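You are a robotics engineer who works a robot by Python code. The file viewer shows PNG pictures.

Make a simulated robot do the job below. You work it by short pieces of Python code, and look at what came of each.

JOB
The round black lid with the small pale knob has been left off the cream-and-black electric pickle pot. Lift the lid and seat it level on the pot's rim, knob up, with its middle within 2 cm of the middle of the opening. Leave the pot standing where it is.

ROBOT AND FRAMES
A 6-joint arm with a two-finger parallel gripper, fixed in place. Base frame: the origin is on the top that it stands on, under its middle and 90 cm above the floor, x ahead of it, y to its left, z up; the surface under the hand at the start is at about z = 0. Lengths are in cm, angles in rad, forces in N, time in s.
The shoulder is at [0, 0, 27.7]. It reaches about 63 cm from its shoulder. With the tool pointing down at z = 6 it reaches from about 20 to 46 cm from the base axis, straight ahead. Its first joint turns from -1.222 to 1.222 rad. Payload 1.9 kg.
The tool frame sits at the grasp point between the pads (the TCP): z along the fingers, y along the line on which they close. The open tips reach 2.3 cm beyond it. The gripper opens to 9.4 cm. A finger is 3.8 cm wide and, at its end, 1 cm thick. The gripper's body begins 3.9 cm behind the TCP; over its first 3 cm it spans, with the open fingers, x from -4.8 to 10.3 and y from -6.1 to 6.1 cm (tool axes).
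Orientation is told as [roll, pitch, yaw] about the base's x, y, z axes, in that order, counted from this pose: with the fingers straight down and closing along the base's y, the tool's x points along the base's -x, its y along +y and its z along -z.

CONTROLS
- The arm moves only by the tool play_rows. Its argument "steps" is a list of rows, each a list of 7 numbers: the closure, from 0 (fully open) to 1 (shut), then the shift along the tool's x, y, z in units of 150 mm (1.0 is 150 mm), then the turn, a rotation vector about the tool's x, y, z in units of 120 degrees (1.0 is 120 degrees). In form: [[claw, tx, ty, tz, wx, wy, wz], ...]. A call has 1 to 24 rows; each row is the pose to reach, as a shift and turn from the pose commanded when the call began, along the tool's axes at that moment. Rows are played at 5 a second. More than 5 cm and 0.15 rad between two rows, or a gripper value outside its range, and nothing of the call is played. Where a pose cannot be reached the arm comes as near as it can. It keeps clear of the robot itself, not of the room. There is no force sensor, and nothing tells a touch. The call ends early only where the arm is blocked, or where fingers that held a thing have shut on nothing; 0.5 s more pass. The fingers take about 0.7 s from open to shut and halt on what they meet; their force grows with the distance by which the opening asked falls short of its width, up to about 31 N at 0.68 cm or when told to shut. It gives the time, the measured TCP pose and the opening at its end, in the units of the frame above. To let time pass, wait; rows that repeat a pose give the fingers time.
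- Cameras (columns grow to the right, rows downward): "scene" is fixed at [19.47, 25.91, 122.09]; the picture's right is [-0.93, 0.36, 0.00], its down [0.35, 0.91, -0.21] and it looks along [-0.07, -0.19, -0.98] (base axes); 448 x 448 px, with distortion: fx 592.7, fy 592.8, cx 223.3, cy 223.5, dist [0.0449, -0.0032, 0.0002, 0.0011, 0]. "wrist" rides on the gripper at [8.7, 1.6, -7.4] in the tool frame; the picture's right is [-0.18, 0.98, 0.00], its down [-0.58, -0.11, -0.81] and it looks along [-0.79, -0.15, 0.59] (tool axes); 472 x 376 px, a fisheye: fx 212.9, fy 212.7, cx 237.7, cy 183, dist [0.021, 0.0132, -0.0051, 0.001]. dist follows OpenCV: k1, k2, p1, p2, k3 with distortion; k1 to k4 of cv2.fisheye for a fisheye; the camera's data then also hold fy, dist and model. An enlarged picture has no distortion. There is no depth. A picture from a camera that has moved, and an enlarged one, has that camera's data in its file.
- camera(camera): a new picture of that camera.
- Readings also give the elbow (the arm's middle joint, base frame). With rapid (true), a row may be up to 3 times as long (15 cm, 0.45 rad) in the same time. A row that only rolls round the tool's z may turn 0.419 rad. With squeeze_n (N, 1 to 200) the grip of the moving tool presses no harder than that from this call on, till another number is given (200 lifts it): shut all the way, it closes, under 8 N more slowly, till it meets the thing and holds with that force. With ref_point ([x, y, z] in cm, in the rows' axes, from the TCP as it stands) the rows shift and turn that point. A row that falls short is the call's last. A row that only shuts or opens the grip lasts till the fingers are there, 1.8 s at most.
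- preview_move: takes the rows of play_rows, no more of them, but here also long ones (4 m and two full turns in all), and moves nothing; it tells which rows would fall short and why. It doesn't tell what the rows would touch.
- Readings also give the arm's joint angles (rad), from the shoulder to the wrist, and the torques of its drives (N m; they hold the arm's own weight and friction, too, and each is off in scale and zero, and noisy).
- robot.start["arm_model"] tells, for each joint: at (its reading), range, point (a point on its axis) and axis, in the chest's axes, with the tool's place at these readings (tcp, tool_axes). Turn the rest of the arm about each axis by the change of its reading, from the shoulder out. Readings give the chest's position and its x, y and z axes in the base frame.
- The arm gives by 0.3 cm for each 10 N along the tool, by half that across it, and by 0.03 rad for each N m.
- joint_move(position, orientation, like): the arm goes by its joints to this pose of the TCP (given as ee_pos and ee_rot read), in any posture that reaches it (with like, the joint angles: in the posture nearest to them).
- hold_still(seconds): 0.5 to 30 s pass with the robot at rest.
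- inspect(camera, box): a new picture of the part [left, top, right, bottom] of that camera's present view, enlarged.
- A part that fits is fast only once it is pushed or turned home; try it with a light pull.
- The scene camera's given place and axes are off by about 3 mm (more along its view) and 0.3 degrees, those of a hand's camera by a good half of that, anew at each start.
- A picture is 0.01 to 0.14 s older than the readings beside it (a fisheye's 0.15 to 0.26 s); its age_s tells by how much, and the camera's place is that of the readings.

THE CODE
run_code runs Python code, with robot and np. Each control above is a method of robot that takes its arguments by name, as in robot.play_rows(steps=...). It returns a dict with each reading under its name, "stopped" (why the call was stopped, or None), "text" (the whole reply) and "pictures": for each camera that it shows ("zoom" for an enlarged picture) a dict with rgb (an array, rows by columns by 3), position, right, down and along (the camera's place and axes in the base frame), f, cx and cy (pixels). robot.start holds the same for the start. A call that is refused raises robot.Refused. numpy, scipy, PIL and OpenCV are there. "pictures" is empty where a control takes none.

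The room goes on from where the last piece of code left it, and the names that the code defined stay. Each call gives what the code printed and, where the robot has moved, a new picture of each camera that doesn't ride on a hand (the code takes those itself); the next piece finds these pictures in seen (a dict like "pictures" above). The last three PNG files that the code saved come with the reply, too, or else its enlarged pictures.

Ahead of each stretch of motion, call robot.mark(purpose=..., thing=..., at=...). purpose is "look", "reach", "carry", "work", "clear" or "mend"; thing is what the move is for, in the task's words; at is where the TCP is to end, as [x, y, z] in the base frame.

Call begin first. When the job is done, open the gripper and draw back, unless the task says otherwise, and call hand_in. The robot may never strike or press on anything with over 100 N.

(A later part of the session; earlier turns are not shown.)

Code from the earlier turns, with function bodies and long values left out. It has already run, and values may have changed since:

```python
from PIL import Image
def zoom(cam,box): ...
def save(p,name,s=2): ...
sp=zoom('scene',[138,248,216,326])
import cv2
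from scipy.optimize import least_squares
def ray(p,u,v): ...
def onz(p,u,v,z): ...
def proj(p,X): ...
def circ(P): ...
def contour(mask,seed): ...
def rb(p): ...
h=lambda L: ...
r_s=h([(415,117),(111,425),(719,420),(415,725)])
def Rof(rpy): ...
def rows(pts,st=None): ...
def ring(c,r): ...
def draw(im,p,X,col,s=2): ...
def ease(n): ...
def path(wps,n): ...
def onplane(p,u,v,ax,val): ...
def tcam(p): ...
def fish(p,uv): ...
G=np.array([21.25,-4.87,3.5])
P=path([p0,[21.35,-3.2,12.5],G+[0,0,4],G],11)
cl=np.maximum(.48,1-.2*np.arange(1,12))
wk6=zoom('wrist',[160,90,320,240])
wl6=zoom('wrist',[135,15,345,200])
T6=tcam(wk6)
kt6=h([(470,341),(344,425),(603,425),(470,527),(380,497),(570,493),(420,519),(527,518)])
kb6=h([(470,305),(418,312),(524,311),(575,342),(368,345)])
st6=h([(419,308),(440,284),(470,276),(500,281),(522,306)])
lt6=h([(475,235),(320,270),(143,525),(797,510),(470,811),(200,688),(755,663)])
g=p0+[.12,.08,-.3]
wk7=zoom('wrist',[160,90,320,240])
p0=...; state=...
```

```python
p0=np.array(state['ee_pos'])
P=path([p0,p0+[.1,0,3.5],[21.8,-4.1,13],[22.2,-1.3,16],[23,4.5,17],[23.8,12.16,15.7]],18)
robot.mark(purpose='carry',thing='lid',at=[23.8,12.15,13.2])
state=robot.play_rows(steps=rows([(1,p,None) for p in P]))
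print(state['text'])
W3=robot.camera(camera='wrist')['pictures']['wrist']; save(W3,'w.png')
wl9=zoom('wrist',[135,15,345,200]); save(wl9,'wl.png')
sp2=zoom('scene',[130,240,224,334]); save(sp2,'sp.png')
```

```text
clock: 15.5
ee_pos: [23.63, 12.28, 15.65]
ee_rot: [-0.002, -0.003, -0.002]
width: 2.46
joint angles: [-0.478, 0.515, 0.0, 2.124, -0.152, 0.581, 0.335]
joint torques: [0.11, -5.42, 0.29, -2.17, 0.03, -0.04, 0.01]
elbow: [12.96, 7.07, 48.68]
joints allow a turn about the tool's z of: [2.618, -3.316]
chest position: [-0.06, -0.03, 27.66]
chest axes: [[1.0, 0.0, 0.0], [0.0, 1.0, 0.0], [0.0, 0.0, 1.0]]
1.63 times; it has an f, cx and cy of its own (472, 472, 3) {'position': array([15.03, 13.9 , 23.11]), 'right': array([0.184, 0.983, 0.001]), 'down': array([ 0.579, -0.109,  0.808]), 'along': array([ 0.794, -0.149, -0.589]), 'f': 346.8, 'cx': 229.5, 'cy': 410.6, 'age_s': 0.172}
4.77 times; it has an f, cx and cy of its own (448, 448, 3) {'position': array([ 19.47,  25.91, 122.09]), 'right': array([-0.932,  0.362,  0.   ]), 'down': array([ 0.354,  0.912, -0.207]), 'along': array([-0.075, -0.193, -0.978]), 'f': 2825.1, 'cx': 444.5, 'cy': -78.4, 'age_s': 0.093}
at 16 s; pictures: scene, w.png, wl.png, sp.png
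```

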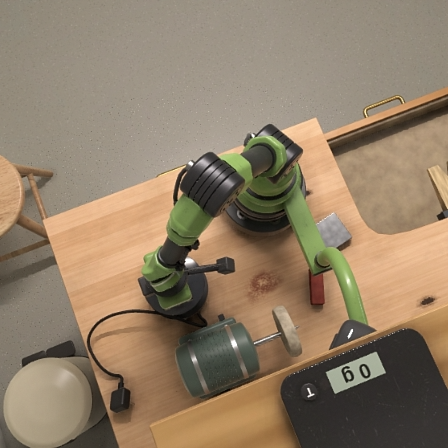

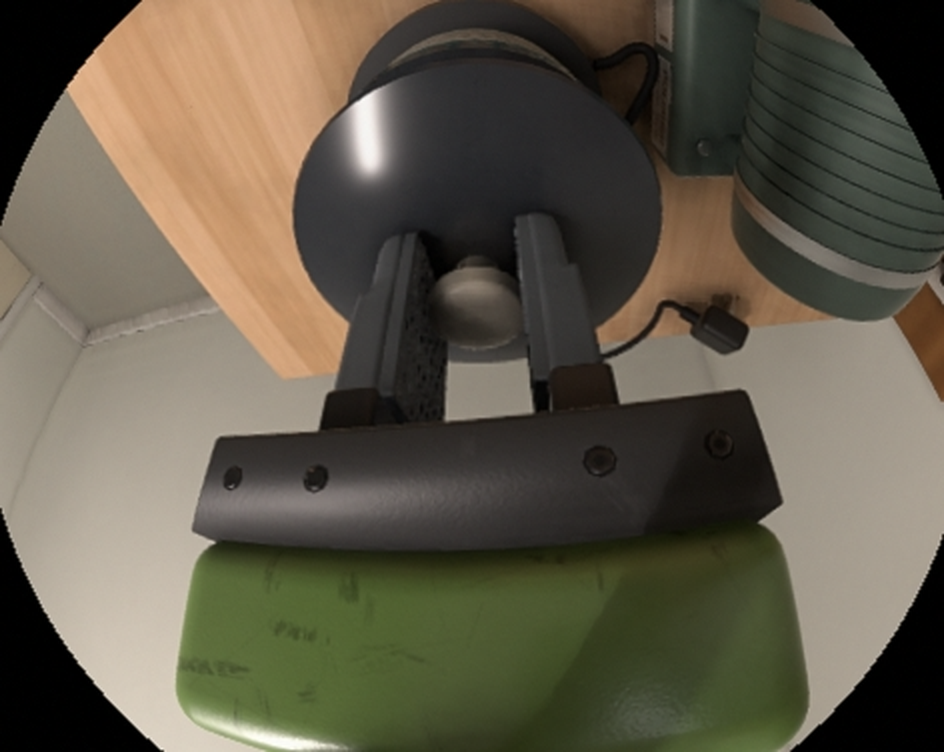

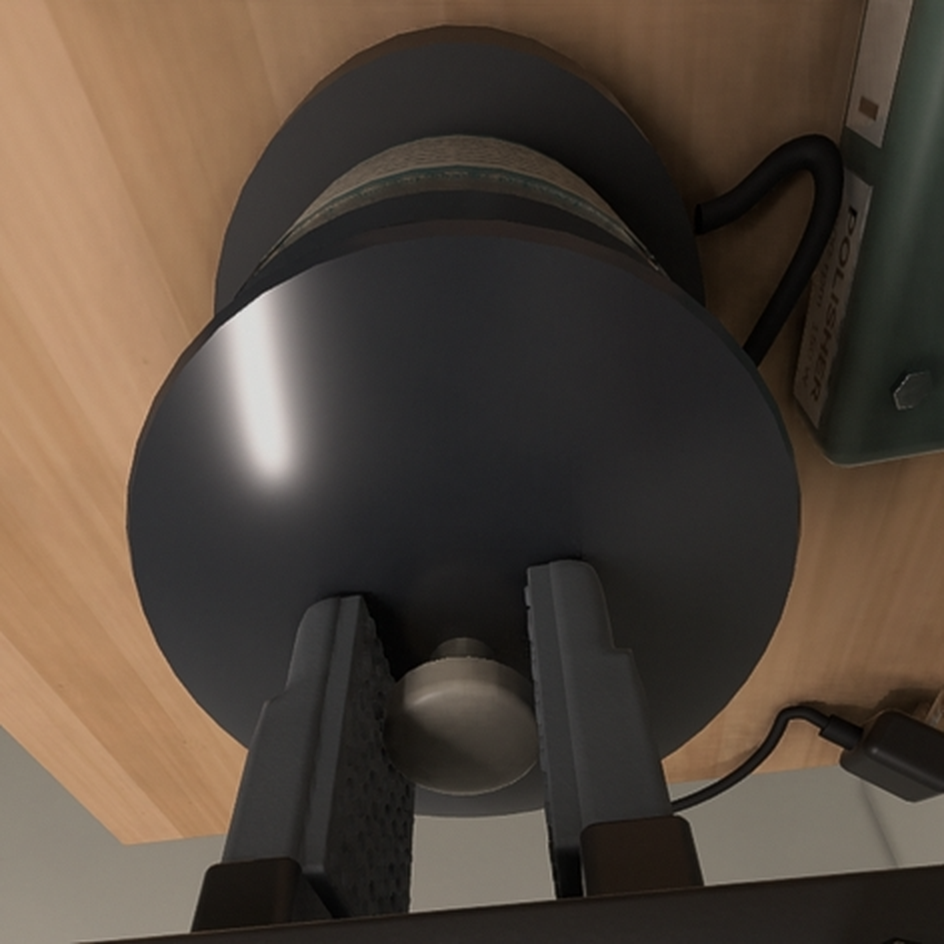

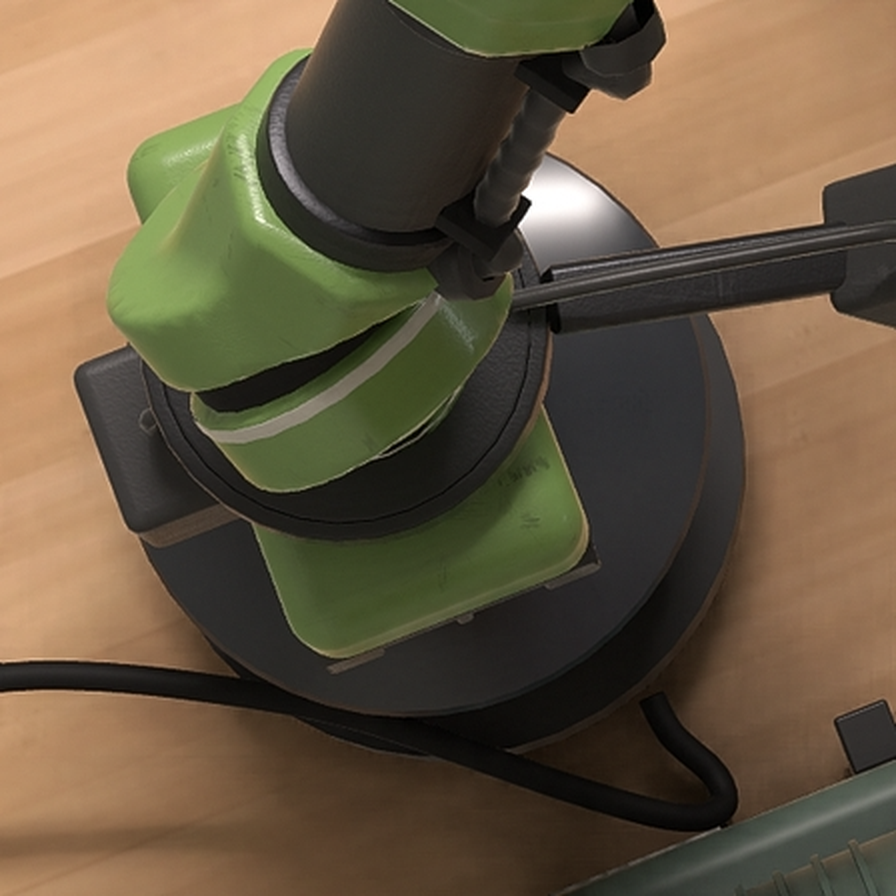

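```python
le=h([(550,153),(610,190),(658,246),(700,360),(706,430),(680,540),(620,626),(530,690),(420,713),(300,688),(200,626),(140,543)])
zl=state['ee_pos'][2]-3.35+.45
print('lid',zl,circ([onz(sp2,*q,zl) for q in le]))
for z in (9.6,9.9): print('rim',z,circ([onz(sp,*q,z) for q in r_s]))
lt9=h([(470,236),(300,277),(130,525),(799,510),(465,816),(200,706),(730,702)])
print('wrist lid',circ([onz(wl9,*q,23.11-7.4-3.1) for q in lt9]))
band=h([(470,190),(370,204),(300,241),(560,205),(630,246)])
for z in (8,8.4,8.8): print('wrist band',z,circ([onz(wl9,*q,z) for q in band]))
```

```text
lid 12.75 [23.82 11.56  5.74  0.04]
rim 9.6 [23.85 11.38  5.02  0.  ]
rim 9.9 [23.84 11.42  5.01  0.  ]
wrist lid [23.27 12.45  5.81  0.02]
wrist band 8 [24.02 12.27  6.06  0.01]
wrist band 8.4 [23.78 12.31  5.9   0.01]
wrist band 8.8 [23.54 12.36  5.74  0.01]
at 16 s; pictures: none, as the robot has not moved
```

```python
p0=np.array(state['ee_pos']); p1=np.array([p0[0]+.04,p0[1]-.14,13.1])
robot.mark(purpose='carry',thing='lid',at=p1.tolist())
state=robot.play_rows(steps=rows([(1,p0+(p1-p0)*s,None) for s in [.25,.6,.83,.95,1]]))
print(state['text'])
wl10=zoom('wrist',[135,15,345,200]); save(wl10,'wl.png')
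sp3=zoom('scene',[130,240,224,334]); save(sp3,'sp.png')
we=zoom('wrist',[170,0,310,60]); Image.fromarray((255*(cv2.resize(we['rgb'],None,fx=2,fy=2,interpolation=cv2.INTER_CUBIC)/255.)**.6).astype(np.uint8)).save('we.png')
```

```text
clock: 16.8
ee_pos: [23.76, 11.99, 13.08]
ee_rot: [-0.001, -0.003, -0.002]
width: 2.46
joint angles: [-0.473, 0.602, 0.0, 2.14, -0.12, 0.459, 0.363]
joint torques: [0.41, -5.55, 0.33, -1.49, 0.02, -0.12, 0.02]
elbow: [14.88, 7.36, 47.69]
joints allow a turn about the tool's z of: [2.618, -3.316]
chest position: [-0.06, -0.03, 27.66]
chest axes: [[1.0, 0.0, 0.0], [0.0, 1.0, 0.0], [0.0, 0.0, 1.0]]
1.63 times; it has an f, cx and cy of its own (472, 472, 3) {'position': array([15.12, 13.85, 20.46]), 'right': array([0.187, 0.982, 0.001]), 'down': array([ 0.579, -0.111,  0.807]), 'along': array([ 0.793, -0.151, -0.59 ]), 'f': 346.8, 'cx': 229.5, 'cy': 410.6, 'age_s': 0.176}
4.77 times; it has an f, cx and cy of its own (448, 448, 3) {'position': array([ 19.47,  25.91, 122.09]), 'right': array([-0.932,  0.362,  0.   ]), 'down': array([ 0.354,  0.912, -0.207]), 'along': array([-0.075, -0.193, -0.978]), 'f': 2825.1, 'cx': 444.5, 'cy': -78.4, 'age_s': 0.064}
2.46 times; it has an f, cx and cy of its own (472, 472, 3) {'position': array([15.12, 13.85, 20.46]), 'right': array([0.187, 0.982, 0.001]), 'down': array([ 0.579, -0.111,  0.807]), 'along': array([ 0.793, -0.151, -0.59 ]), 'f': 524.6, 'cx': 227.3, 'cy': 715.0, 'age_s': 0.176}
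at 17 s; pictures: scene, wl.png, sp.png, we.png
```

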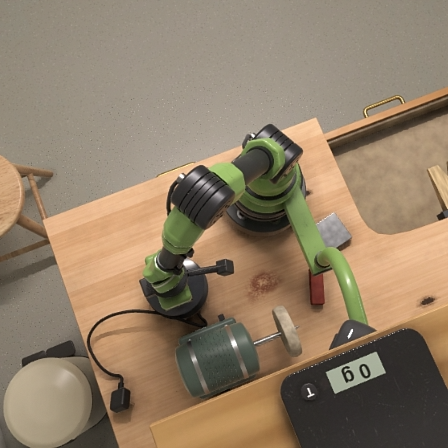

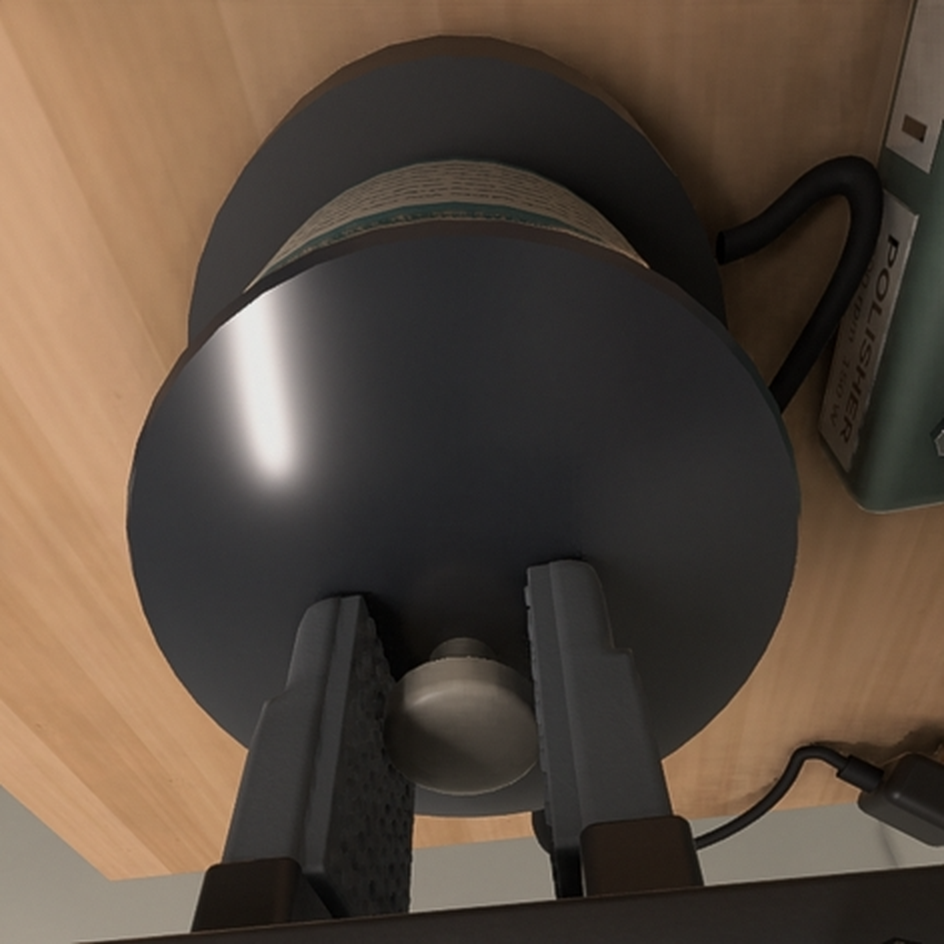

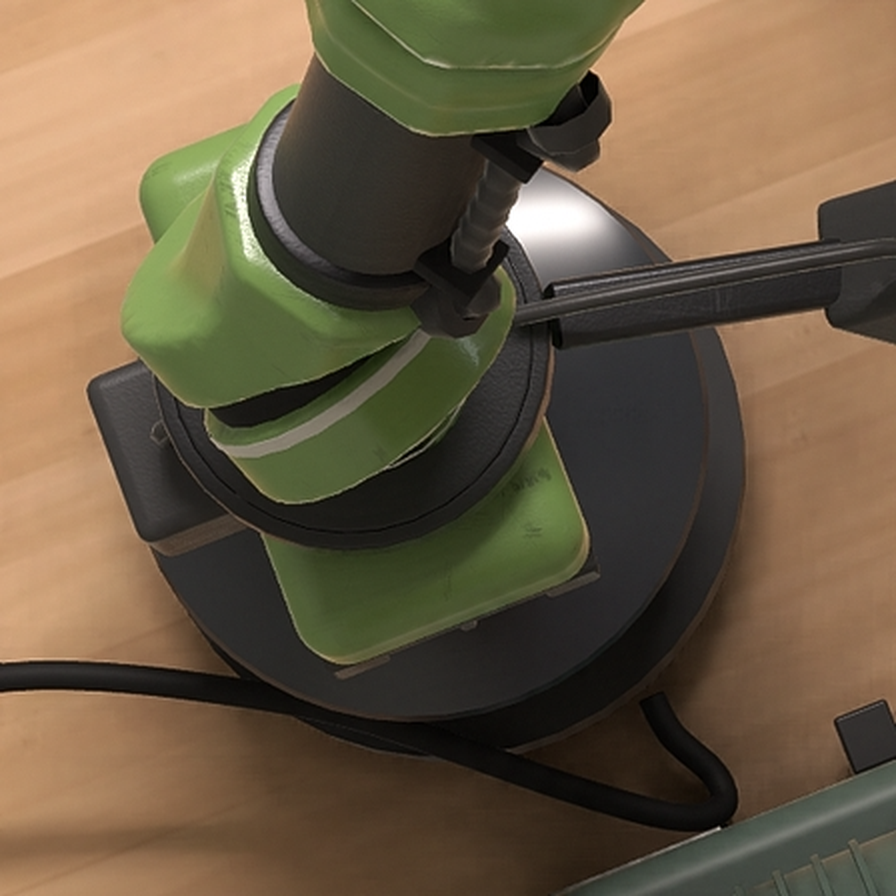

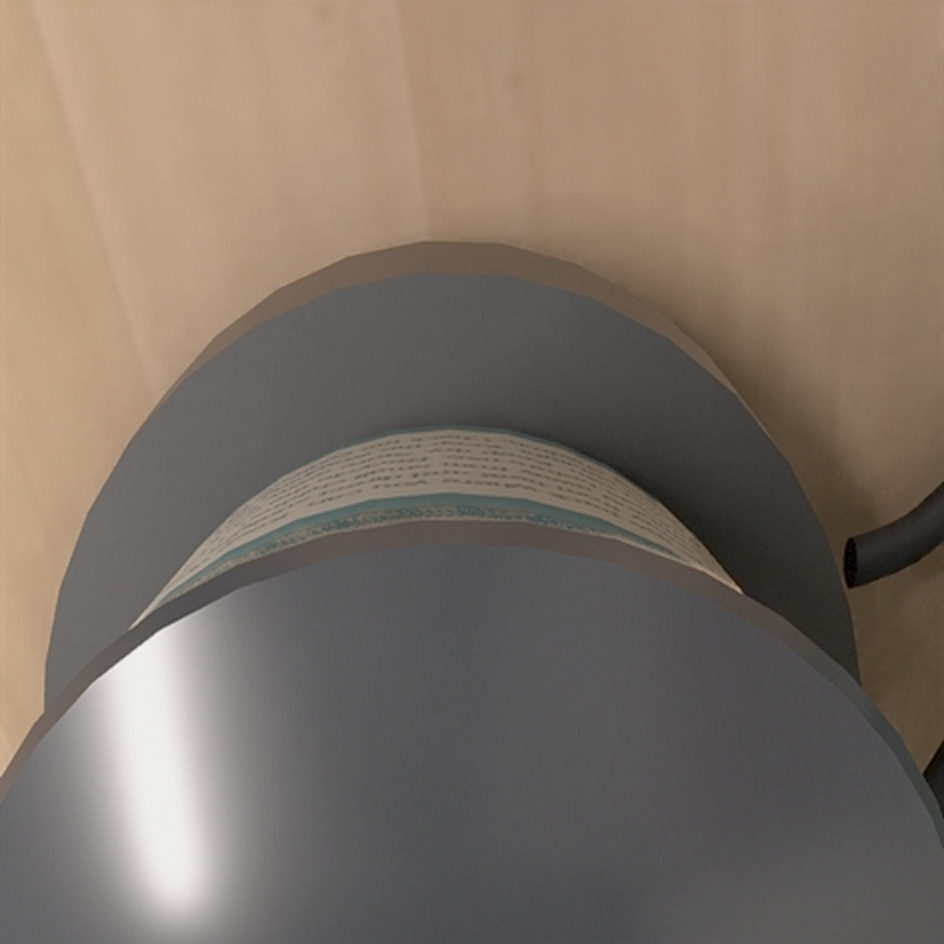

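```python
p0=np.array(state['ee_pos']); p1=p0+[0,0,-.25]
robot.mark(purpose='carry',thing='lid',at=p1.tolist())
state=robot.play_rows(steps=rows([(1,p1,None)]))
print(state['text'])
wl11=zoom('wrist',[135,15,345,200]); save(wl11,'wl.png')
def shift(a,b,box):
    l,t,r,bt=box
    A=cv2.cvtColor(a['rgb'],cv2.COLOR_RGB2GRAY)[t:bt,l:r].astype(np.float32);B=cv2.cvtColor(b['rgb'],cv2.COLOR_RGB2GRAY)[t:bt,l:r].astype(np.float32)
    M=np.eye(2,3,dtype=np.float32); return cv2.findTransformECC(A,B,M,cv2.MOTION_TRANSLATION)[1][:,2]
print('plug',shift(wl10,wl11,(380,360,470,430)),'polisher',shift(wl10,wl11,(410,120,470,260)),'knob',shift(wl10,wl11,(205,315,258,405)))
X=onz(wl10,440,390,1); print('expected for .25',proj(wl10,X+[0,0,.25])-proj(wl10,X))
```

```text
clock: 17.4
ee_pos: [23.77, 11.99, 13.05]
ee_rot: [-0.001, -0.003, -0.002]
width: 2.46
joint angles: [-0.473, 0.604, 0.0, 2.14, -0.12, 0.457, 0.363]
joint torques: [0.48, -3.36, 0.26, -1.0, -0.33, -0.22, 0.2]
elbow: [14.88, 7.36, 47.69]
joints allow a turn about the tool's z of: [2.618, -3.316]
chest position: [-0.06, -0.03, 27.66]
chest axes: [[1.0, 0.0, 0.0001], [0.0, 1.0, 0.0], [-0.0001, 0.0, 1.0]]
1.63 times; it has an f, cx and cy of its own (472, 472, 3) {'position': array([15.13, 13.85, 20.42]), 'right': array([0.187, 0.982, 0.   ]), 'down': array([ 0.579, -0.111,  0.807]), 'along': array([ 0.793, -0.151, -0.59 ]), 'f': 346.8, 'cx': 229.5, 'cy': 410.6, 'age_s': 0.178}
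plug [0.513 0.923] polisher [0.926 1.028] knob [-0.037  0.019]
expected for .25 [[1.023 2.205]]
at 17 s; pictures: scene, wl.png
```

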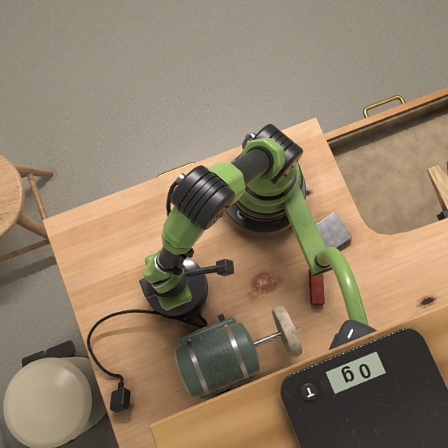

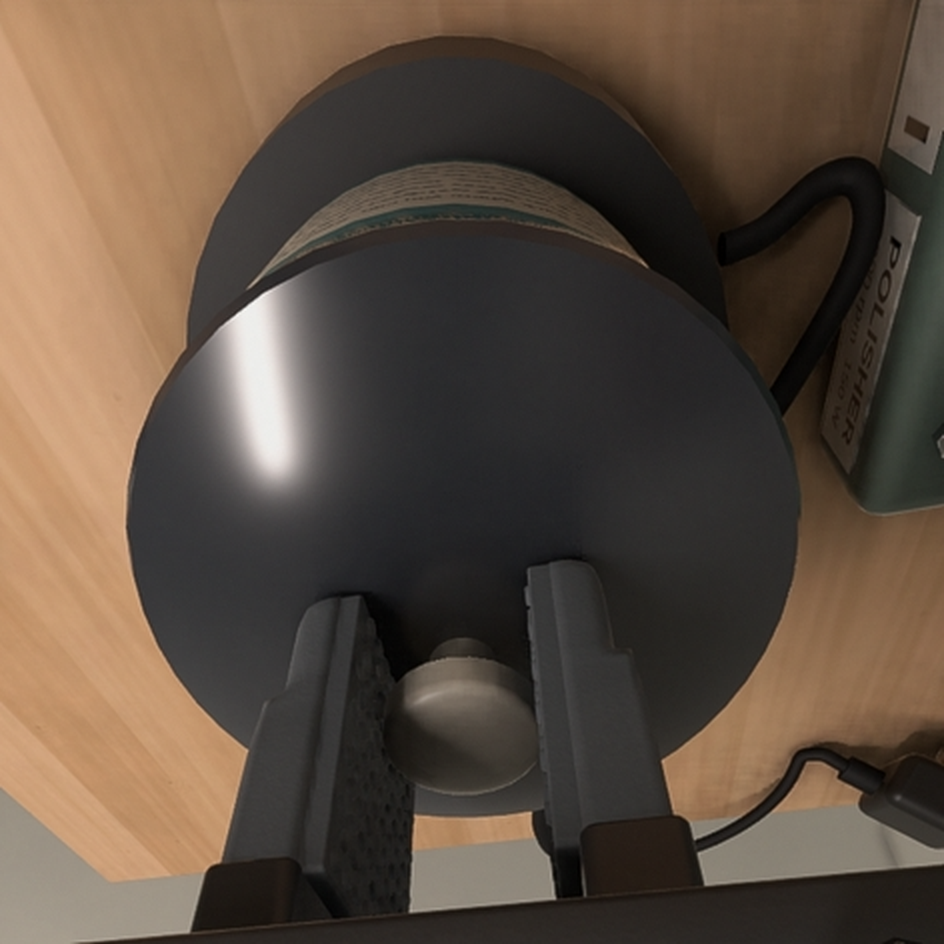

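```python
p0=np.array(state['ee_pos']); E=np.array([23.3,2.5,24.])
robot.mark(purpose='clear',thing='lid',at=E.tolist())
P=path([p0+[0,0,.2],p0+[0,0,3],p0+[0,-1.2,6.5],E],8)
state=robot.play_rows(steps=rows([(.6,p0+[0,0,.1],None),(.35,p0+[0,0,.15],None),(.1,p0+[0,0,.2],None)]+[(0,p,None) for p in P]))
print(state['text'])
W4=robot.camera(camera='wrist')['pictures']['wrist']; save(W4,'w.png')
sp4=zoom('scene',[138,248,216,326]); save(sp4,'sp.png')
```

```text
clock: 20.5
ee_pos: [23.33, 2.49, 23.81]
ee_rot: [0.001, -0.003, -0.002]
width: 9.37
joint angles: [-0.11, 0.18, 0.0, 2.142, -0.25, 0.953, -0.143]
joint torques: [0.66, -4.53, 0.5, -2.03, -0.15, -0.06, 0.08]
elbow: [6.88, 0.92, 52.44]
joints allow a turn about the tool's z of: [3.142, -2.793]
chest position: [-0.06, -0.03, 27.66]
chest axes: [[1.0, 0.0, 0.0], [0.0, 1.0, 0.0], [0.0, 0.0, 1.0]]
5.75 times; it has an f, cx and cy of its own (448, 448, 3) {'position': array([ 19.47,  25.91, 122.09]), 'right': array([-0.932,  0.362,  0.   ]), 'down': array([ 0.354,  0.912, -0.207]), 'along': array([-0.075, -0.193, -0.978]), 'f': 3405.8, 'cx': 489.8, 'cy': -140.3, 'age_s': 0.108}
at 21 s; pictures: scene, w.png, sp.png
```

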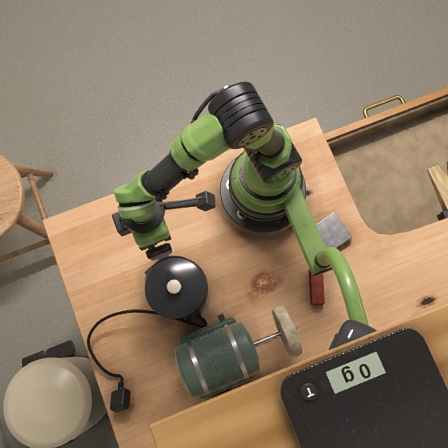

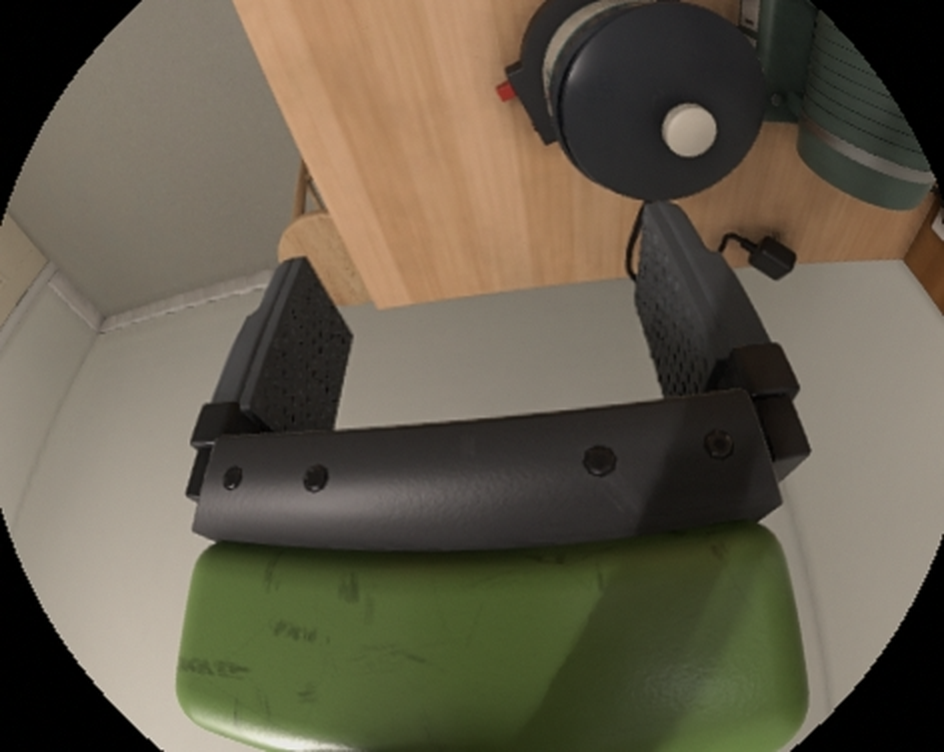

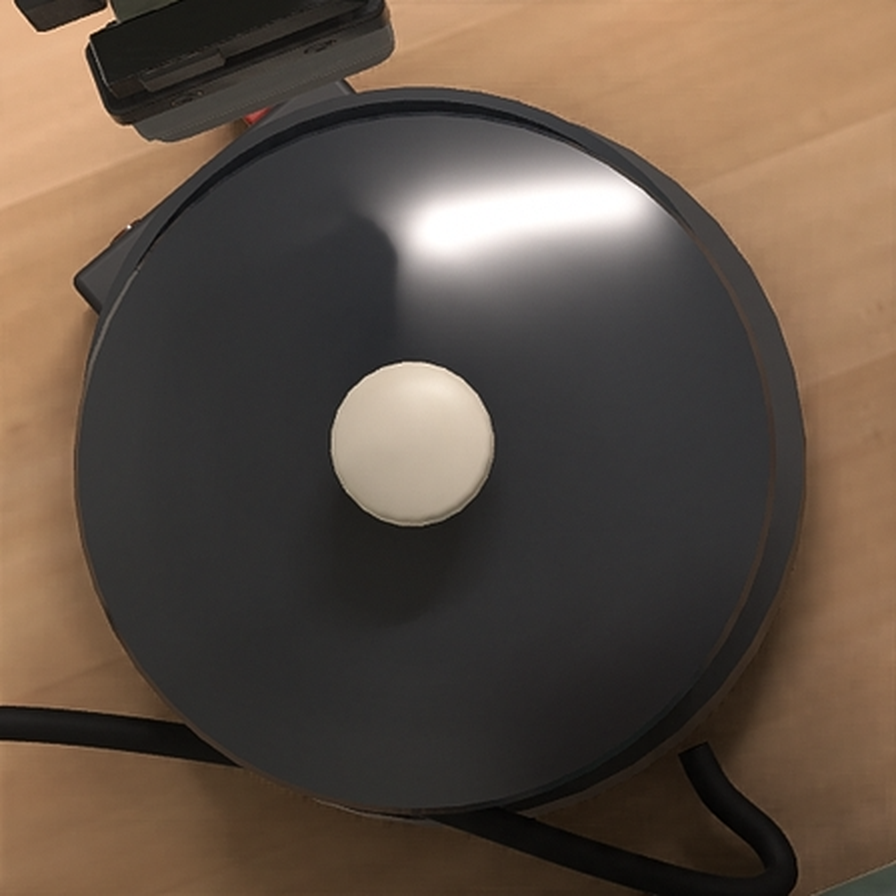

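```python
wf=zoom('wrist',[265,0,390,105])
g=lambda p:(255*(cv2.resize(p['rgb'],None,fx=2,fy=2,interpolation=cv2.INTER_CUBIC)/255.)**.6).astype(np.uint8)
Image.fromarray(g(wf)).save('wf.png')
we2=zoom('wrist',[262,15,312,75]); Image.fromarray(g(we2)).save('we.png')
le4=h([(430,113),(300,137),(137,270),(77,460),(110,605),(240,755),(424,807),(600,757),(735,612),(771,460),(715,270),(600,160)])
print('lid',circ([onz(sp4,*q,10.15) for q in le4]))
k4=contour(sp4['rgb'][...,0]>130,(206,222)); print('knob',circ([onz(sp4,*q,12.6) for q in k4]))
Image.fromarray(g(sp4)).save('sp.png')
```

```text
2.09 times; it has an f, cx and cy of its own (472, 472, 3) {'position': array([14.78,  4.3 , 31.37]), 'right': array([0.185, 0.983, 0.002]), 'down': array([ 0.579, -0.111,  0.808]), 'along': array([ 0.794, -0.149, -0.59 ]), 'f': 444.8, 'cx': -60.0, 'cy': 641.2, 'age_s': 0.154}
4.63 times; it has an f, cx and cy of its own (472, 472, 3) {'position': array([14.78,  4.3 , 31.37]), 'right': array([0.185, 0.983, 0.002]), 'down': array([ 0.579, -0.111,  0.808]), 'along': array([ 0.794, -0.149, -0.59 ]), 'f': 986.7, 'cx': -51.0, 'cy': 1019.4, 'age_s': 0.154}
lid [23.9  12.1   5.69  0.02]
knob [23.92 12.1   1.28  0.03]
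at 21 s; pictures: wf.png, we.png, sp.png
```

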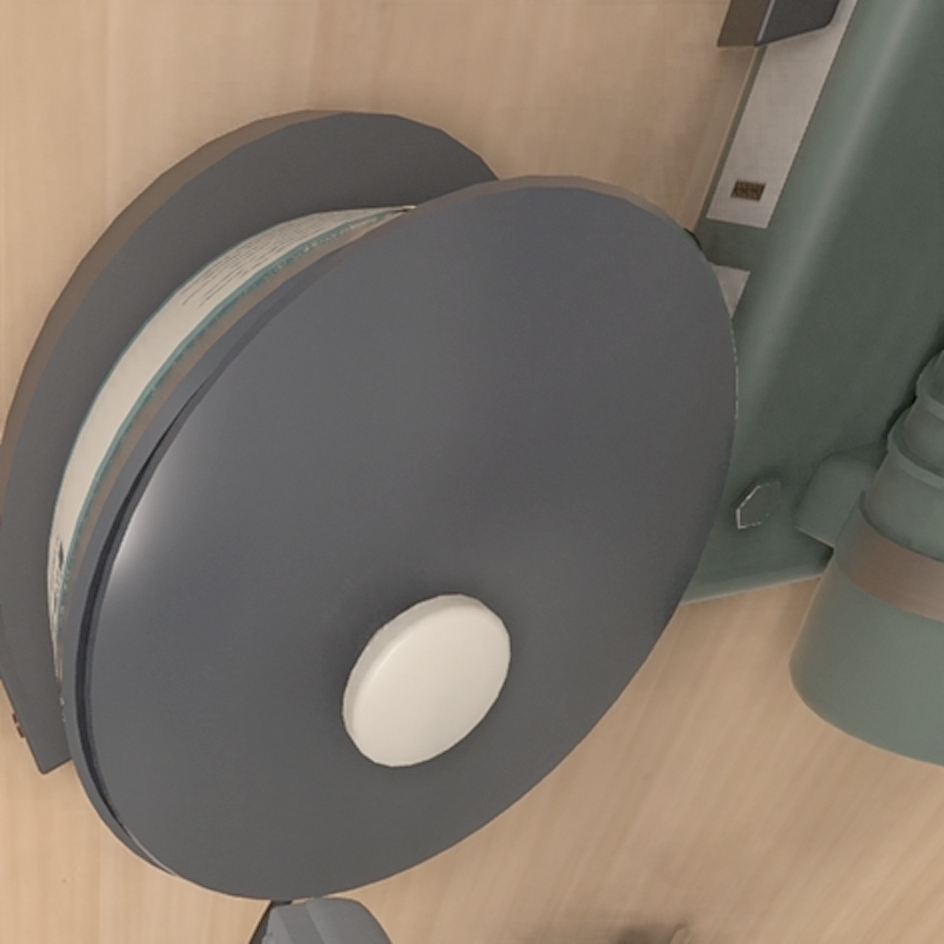

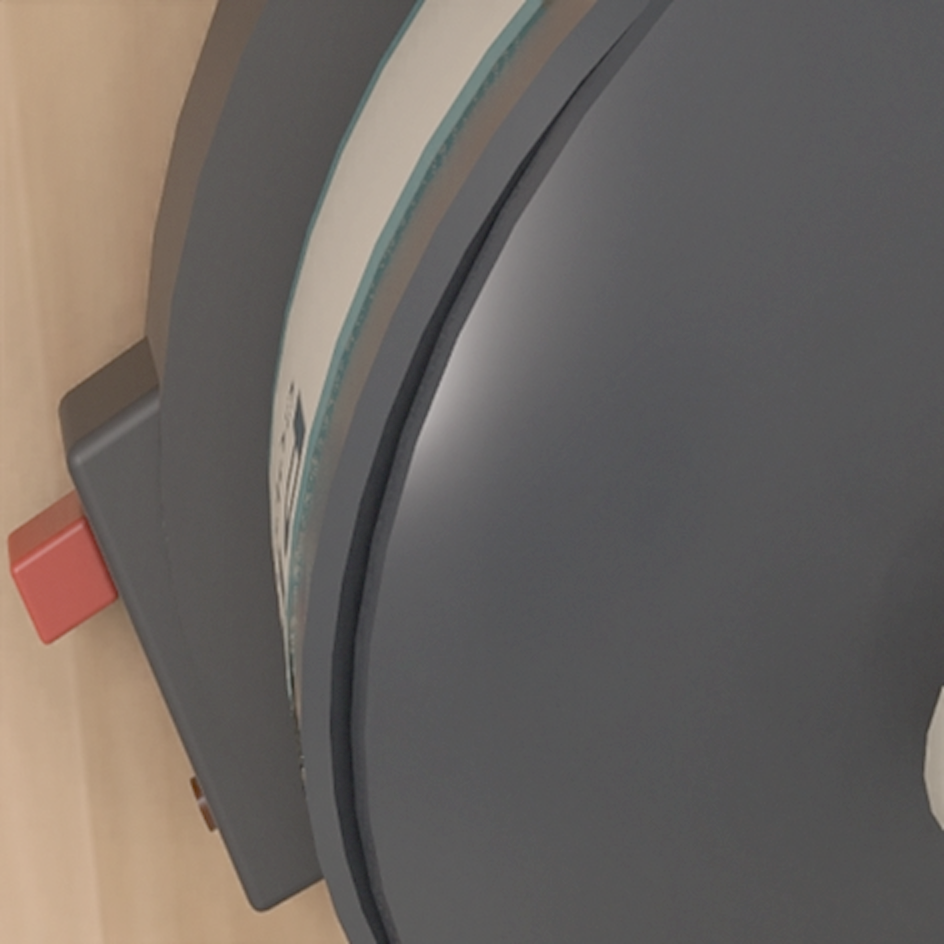

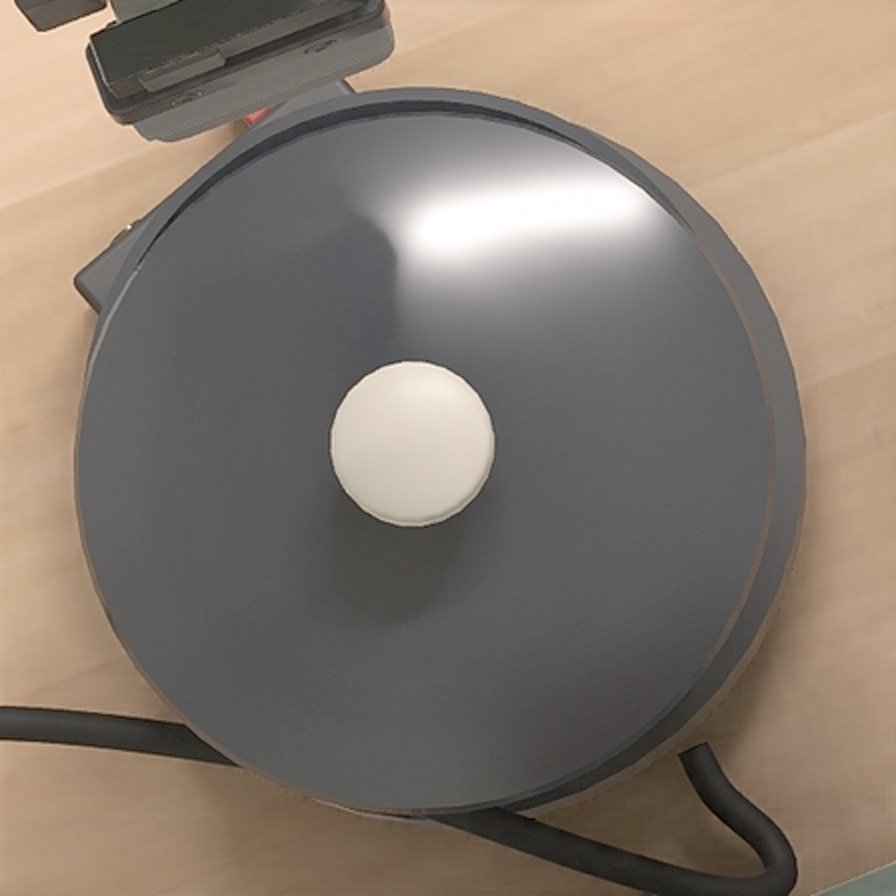

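```python
lw=h([(94,660),(140,497),(300,293),(550,188),(700,252),(737,400),(680,603),(500,805),(280,899),(130,830)])
def fit(x):
    n=np.array([x[3],x[4],1.]); c=x[:3]; r=[]
    for q in lw:
        d=ray(wf,*q); X=wf['position']+d*((c-wf['position'])@n)/(d@n); r.append(np.linalg.norm(X-c)-5.75)
    return r
s=least_squares(fit,[23.3,13,10.3,0,0]); print(s.x[:3],'tilt deg',np.degrees(np.hypot(*s.x[3:])),np.std(s.fun))
import time; time.sleep(2)
sp5=zoom('scene',[138,248,216,326])
print('knob drift px',shift(sp4,sp5,(150,165,265,280)),'pot base shift px',shift(sp,sp5,(30,120,52,150)))
```

```text
[23.34  12.987 10.149] tilt deg 1.6883831955920758 0.046647103943171155
5.75 times; it has an f, cx and cy of its own (448, 448, 3) {'position': array([ 19.47,  25.91, 122.09]), 'right': array([-0.932,  0.362,  0.   ]), 'down': array([ 0.354,  0.912, -0.207]), 'along': array([-0.075, -0.193, -0.978]), 'f': 3405.8, 'cx': 489.8, 'cy': -140.3, 'age_s': 0.108}
knob drift px [0.006 0.001] pot base shift px [-0.048 -0.012]
at 21 s; pictures: 062_zoom.png
```

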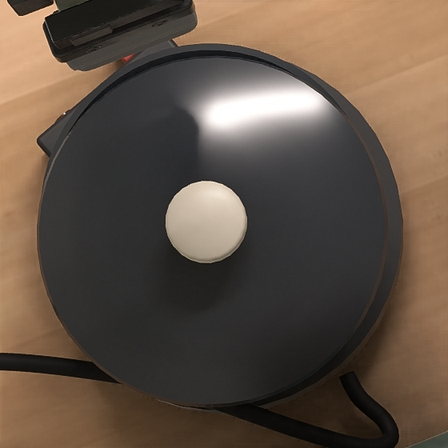

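Request:
hand_in()

```text
Handed in.
```

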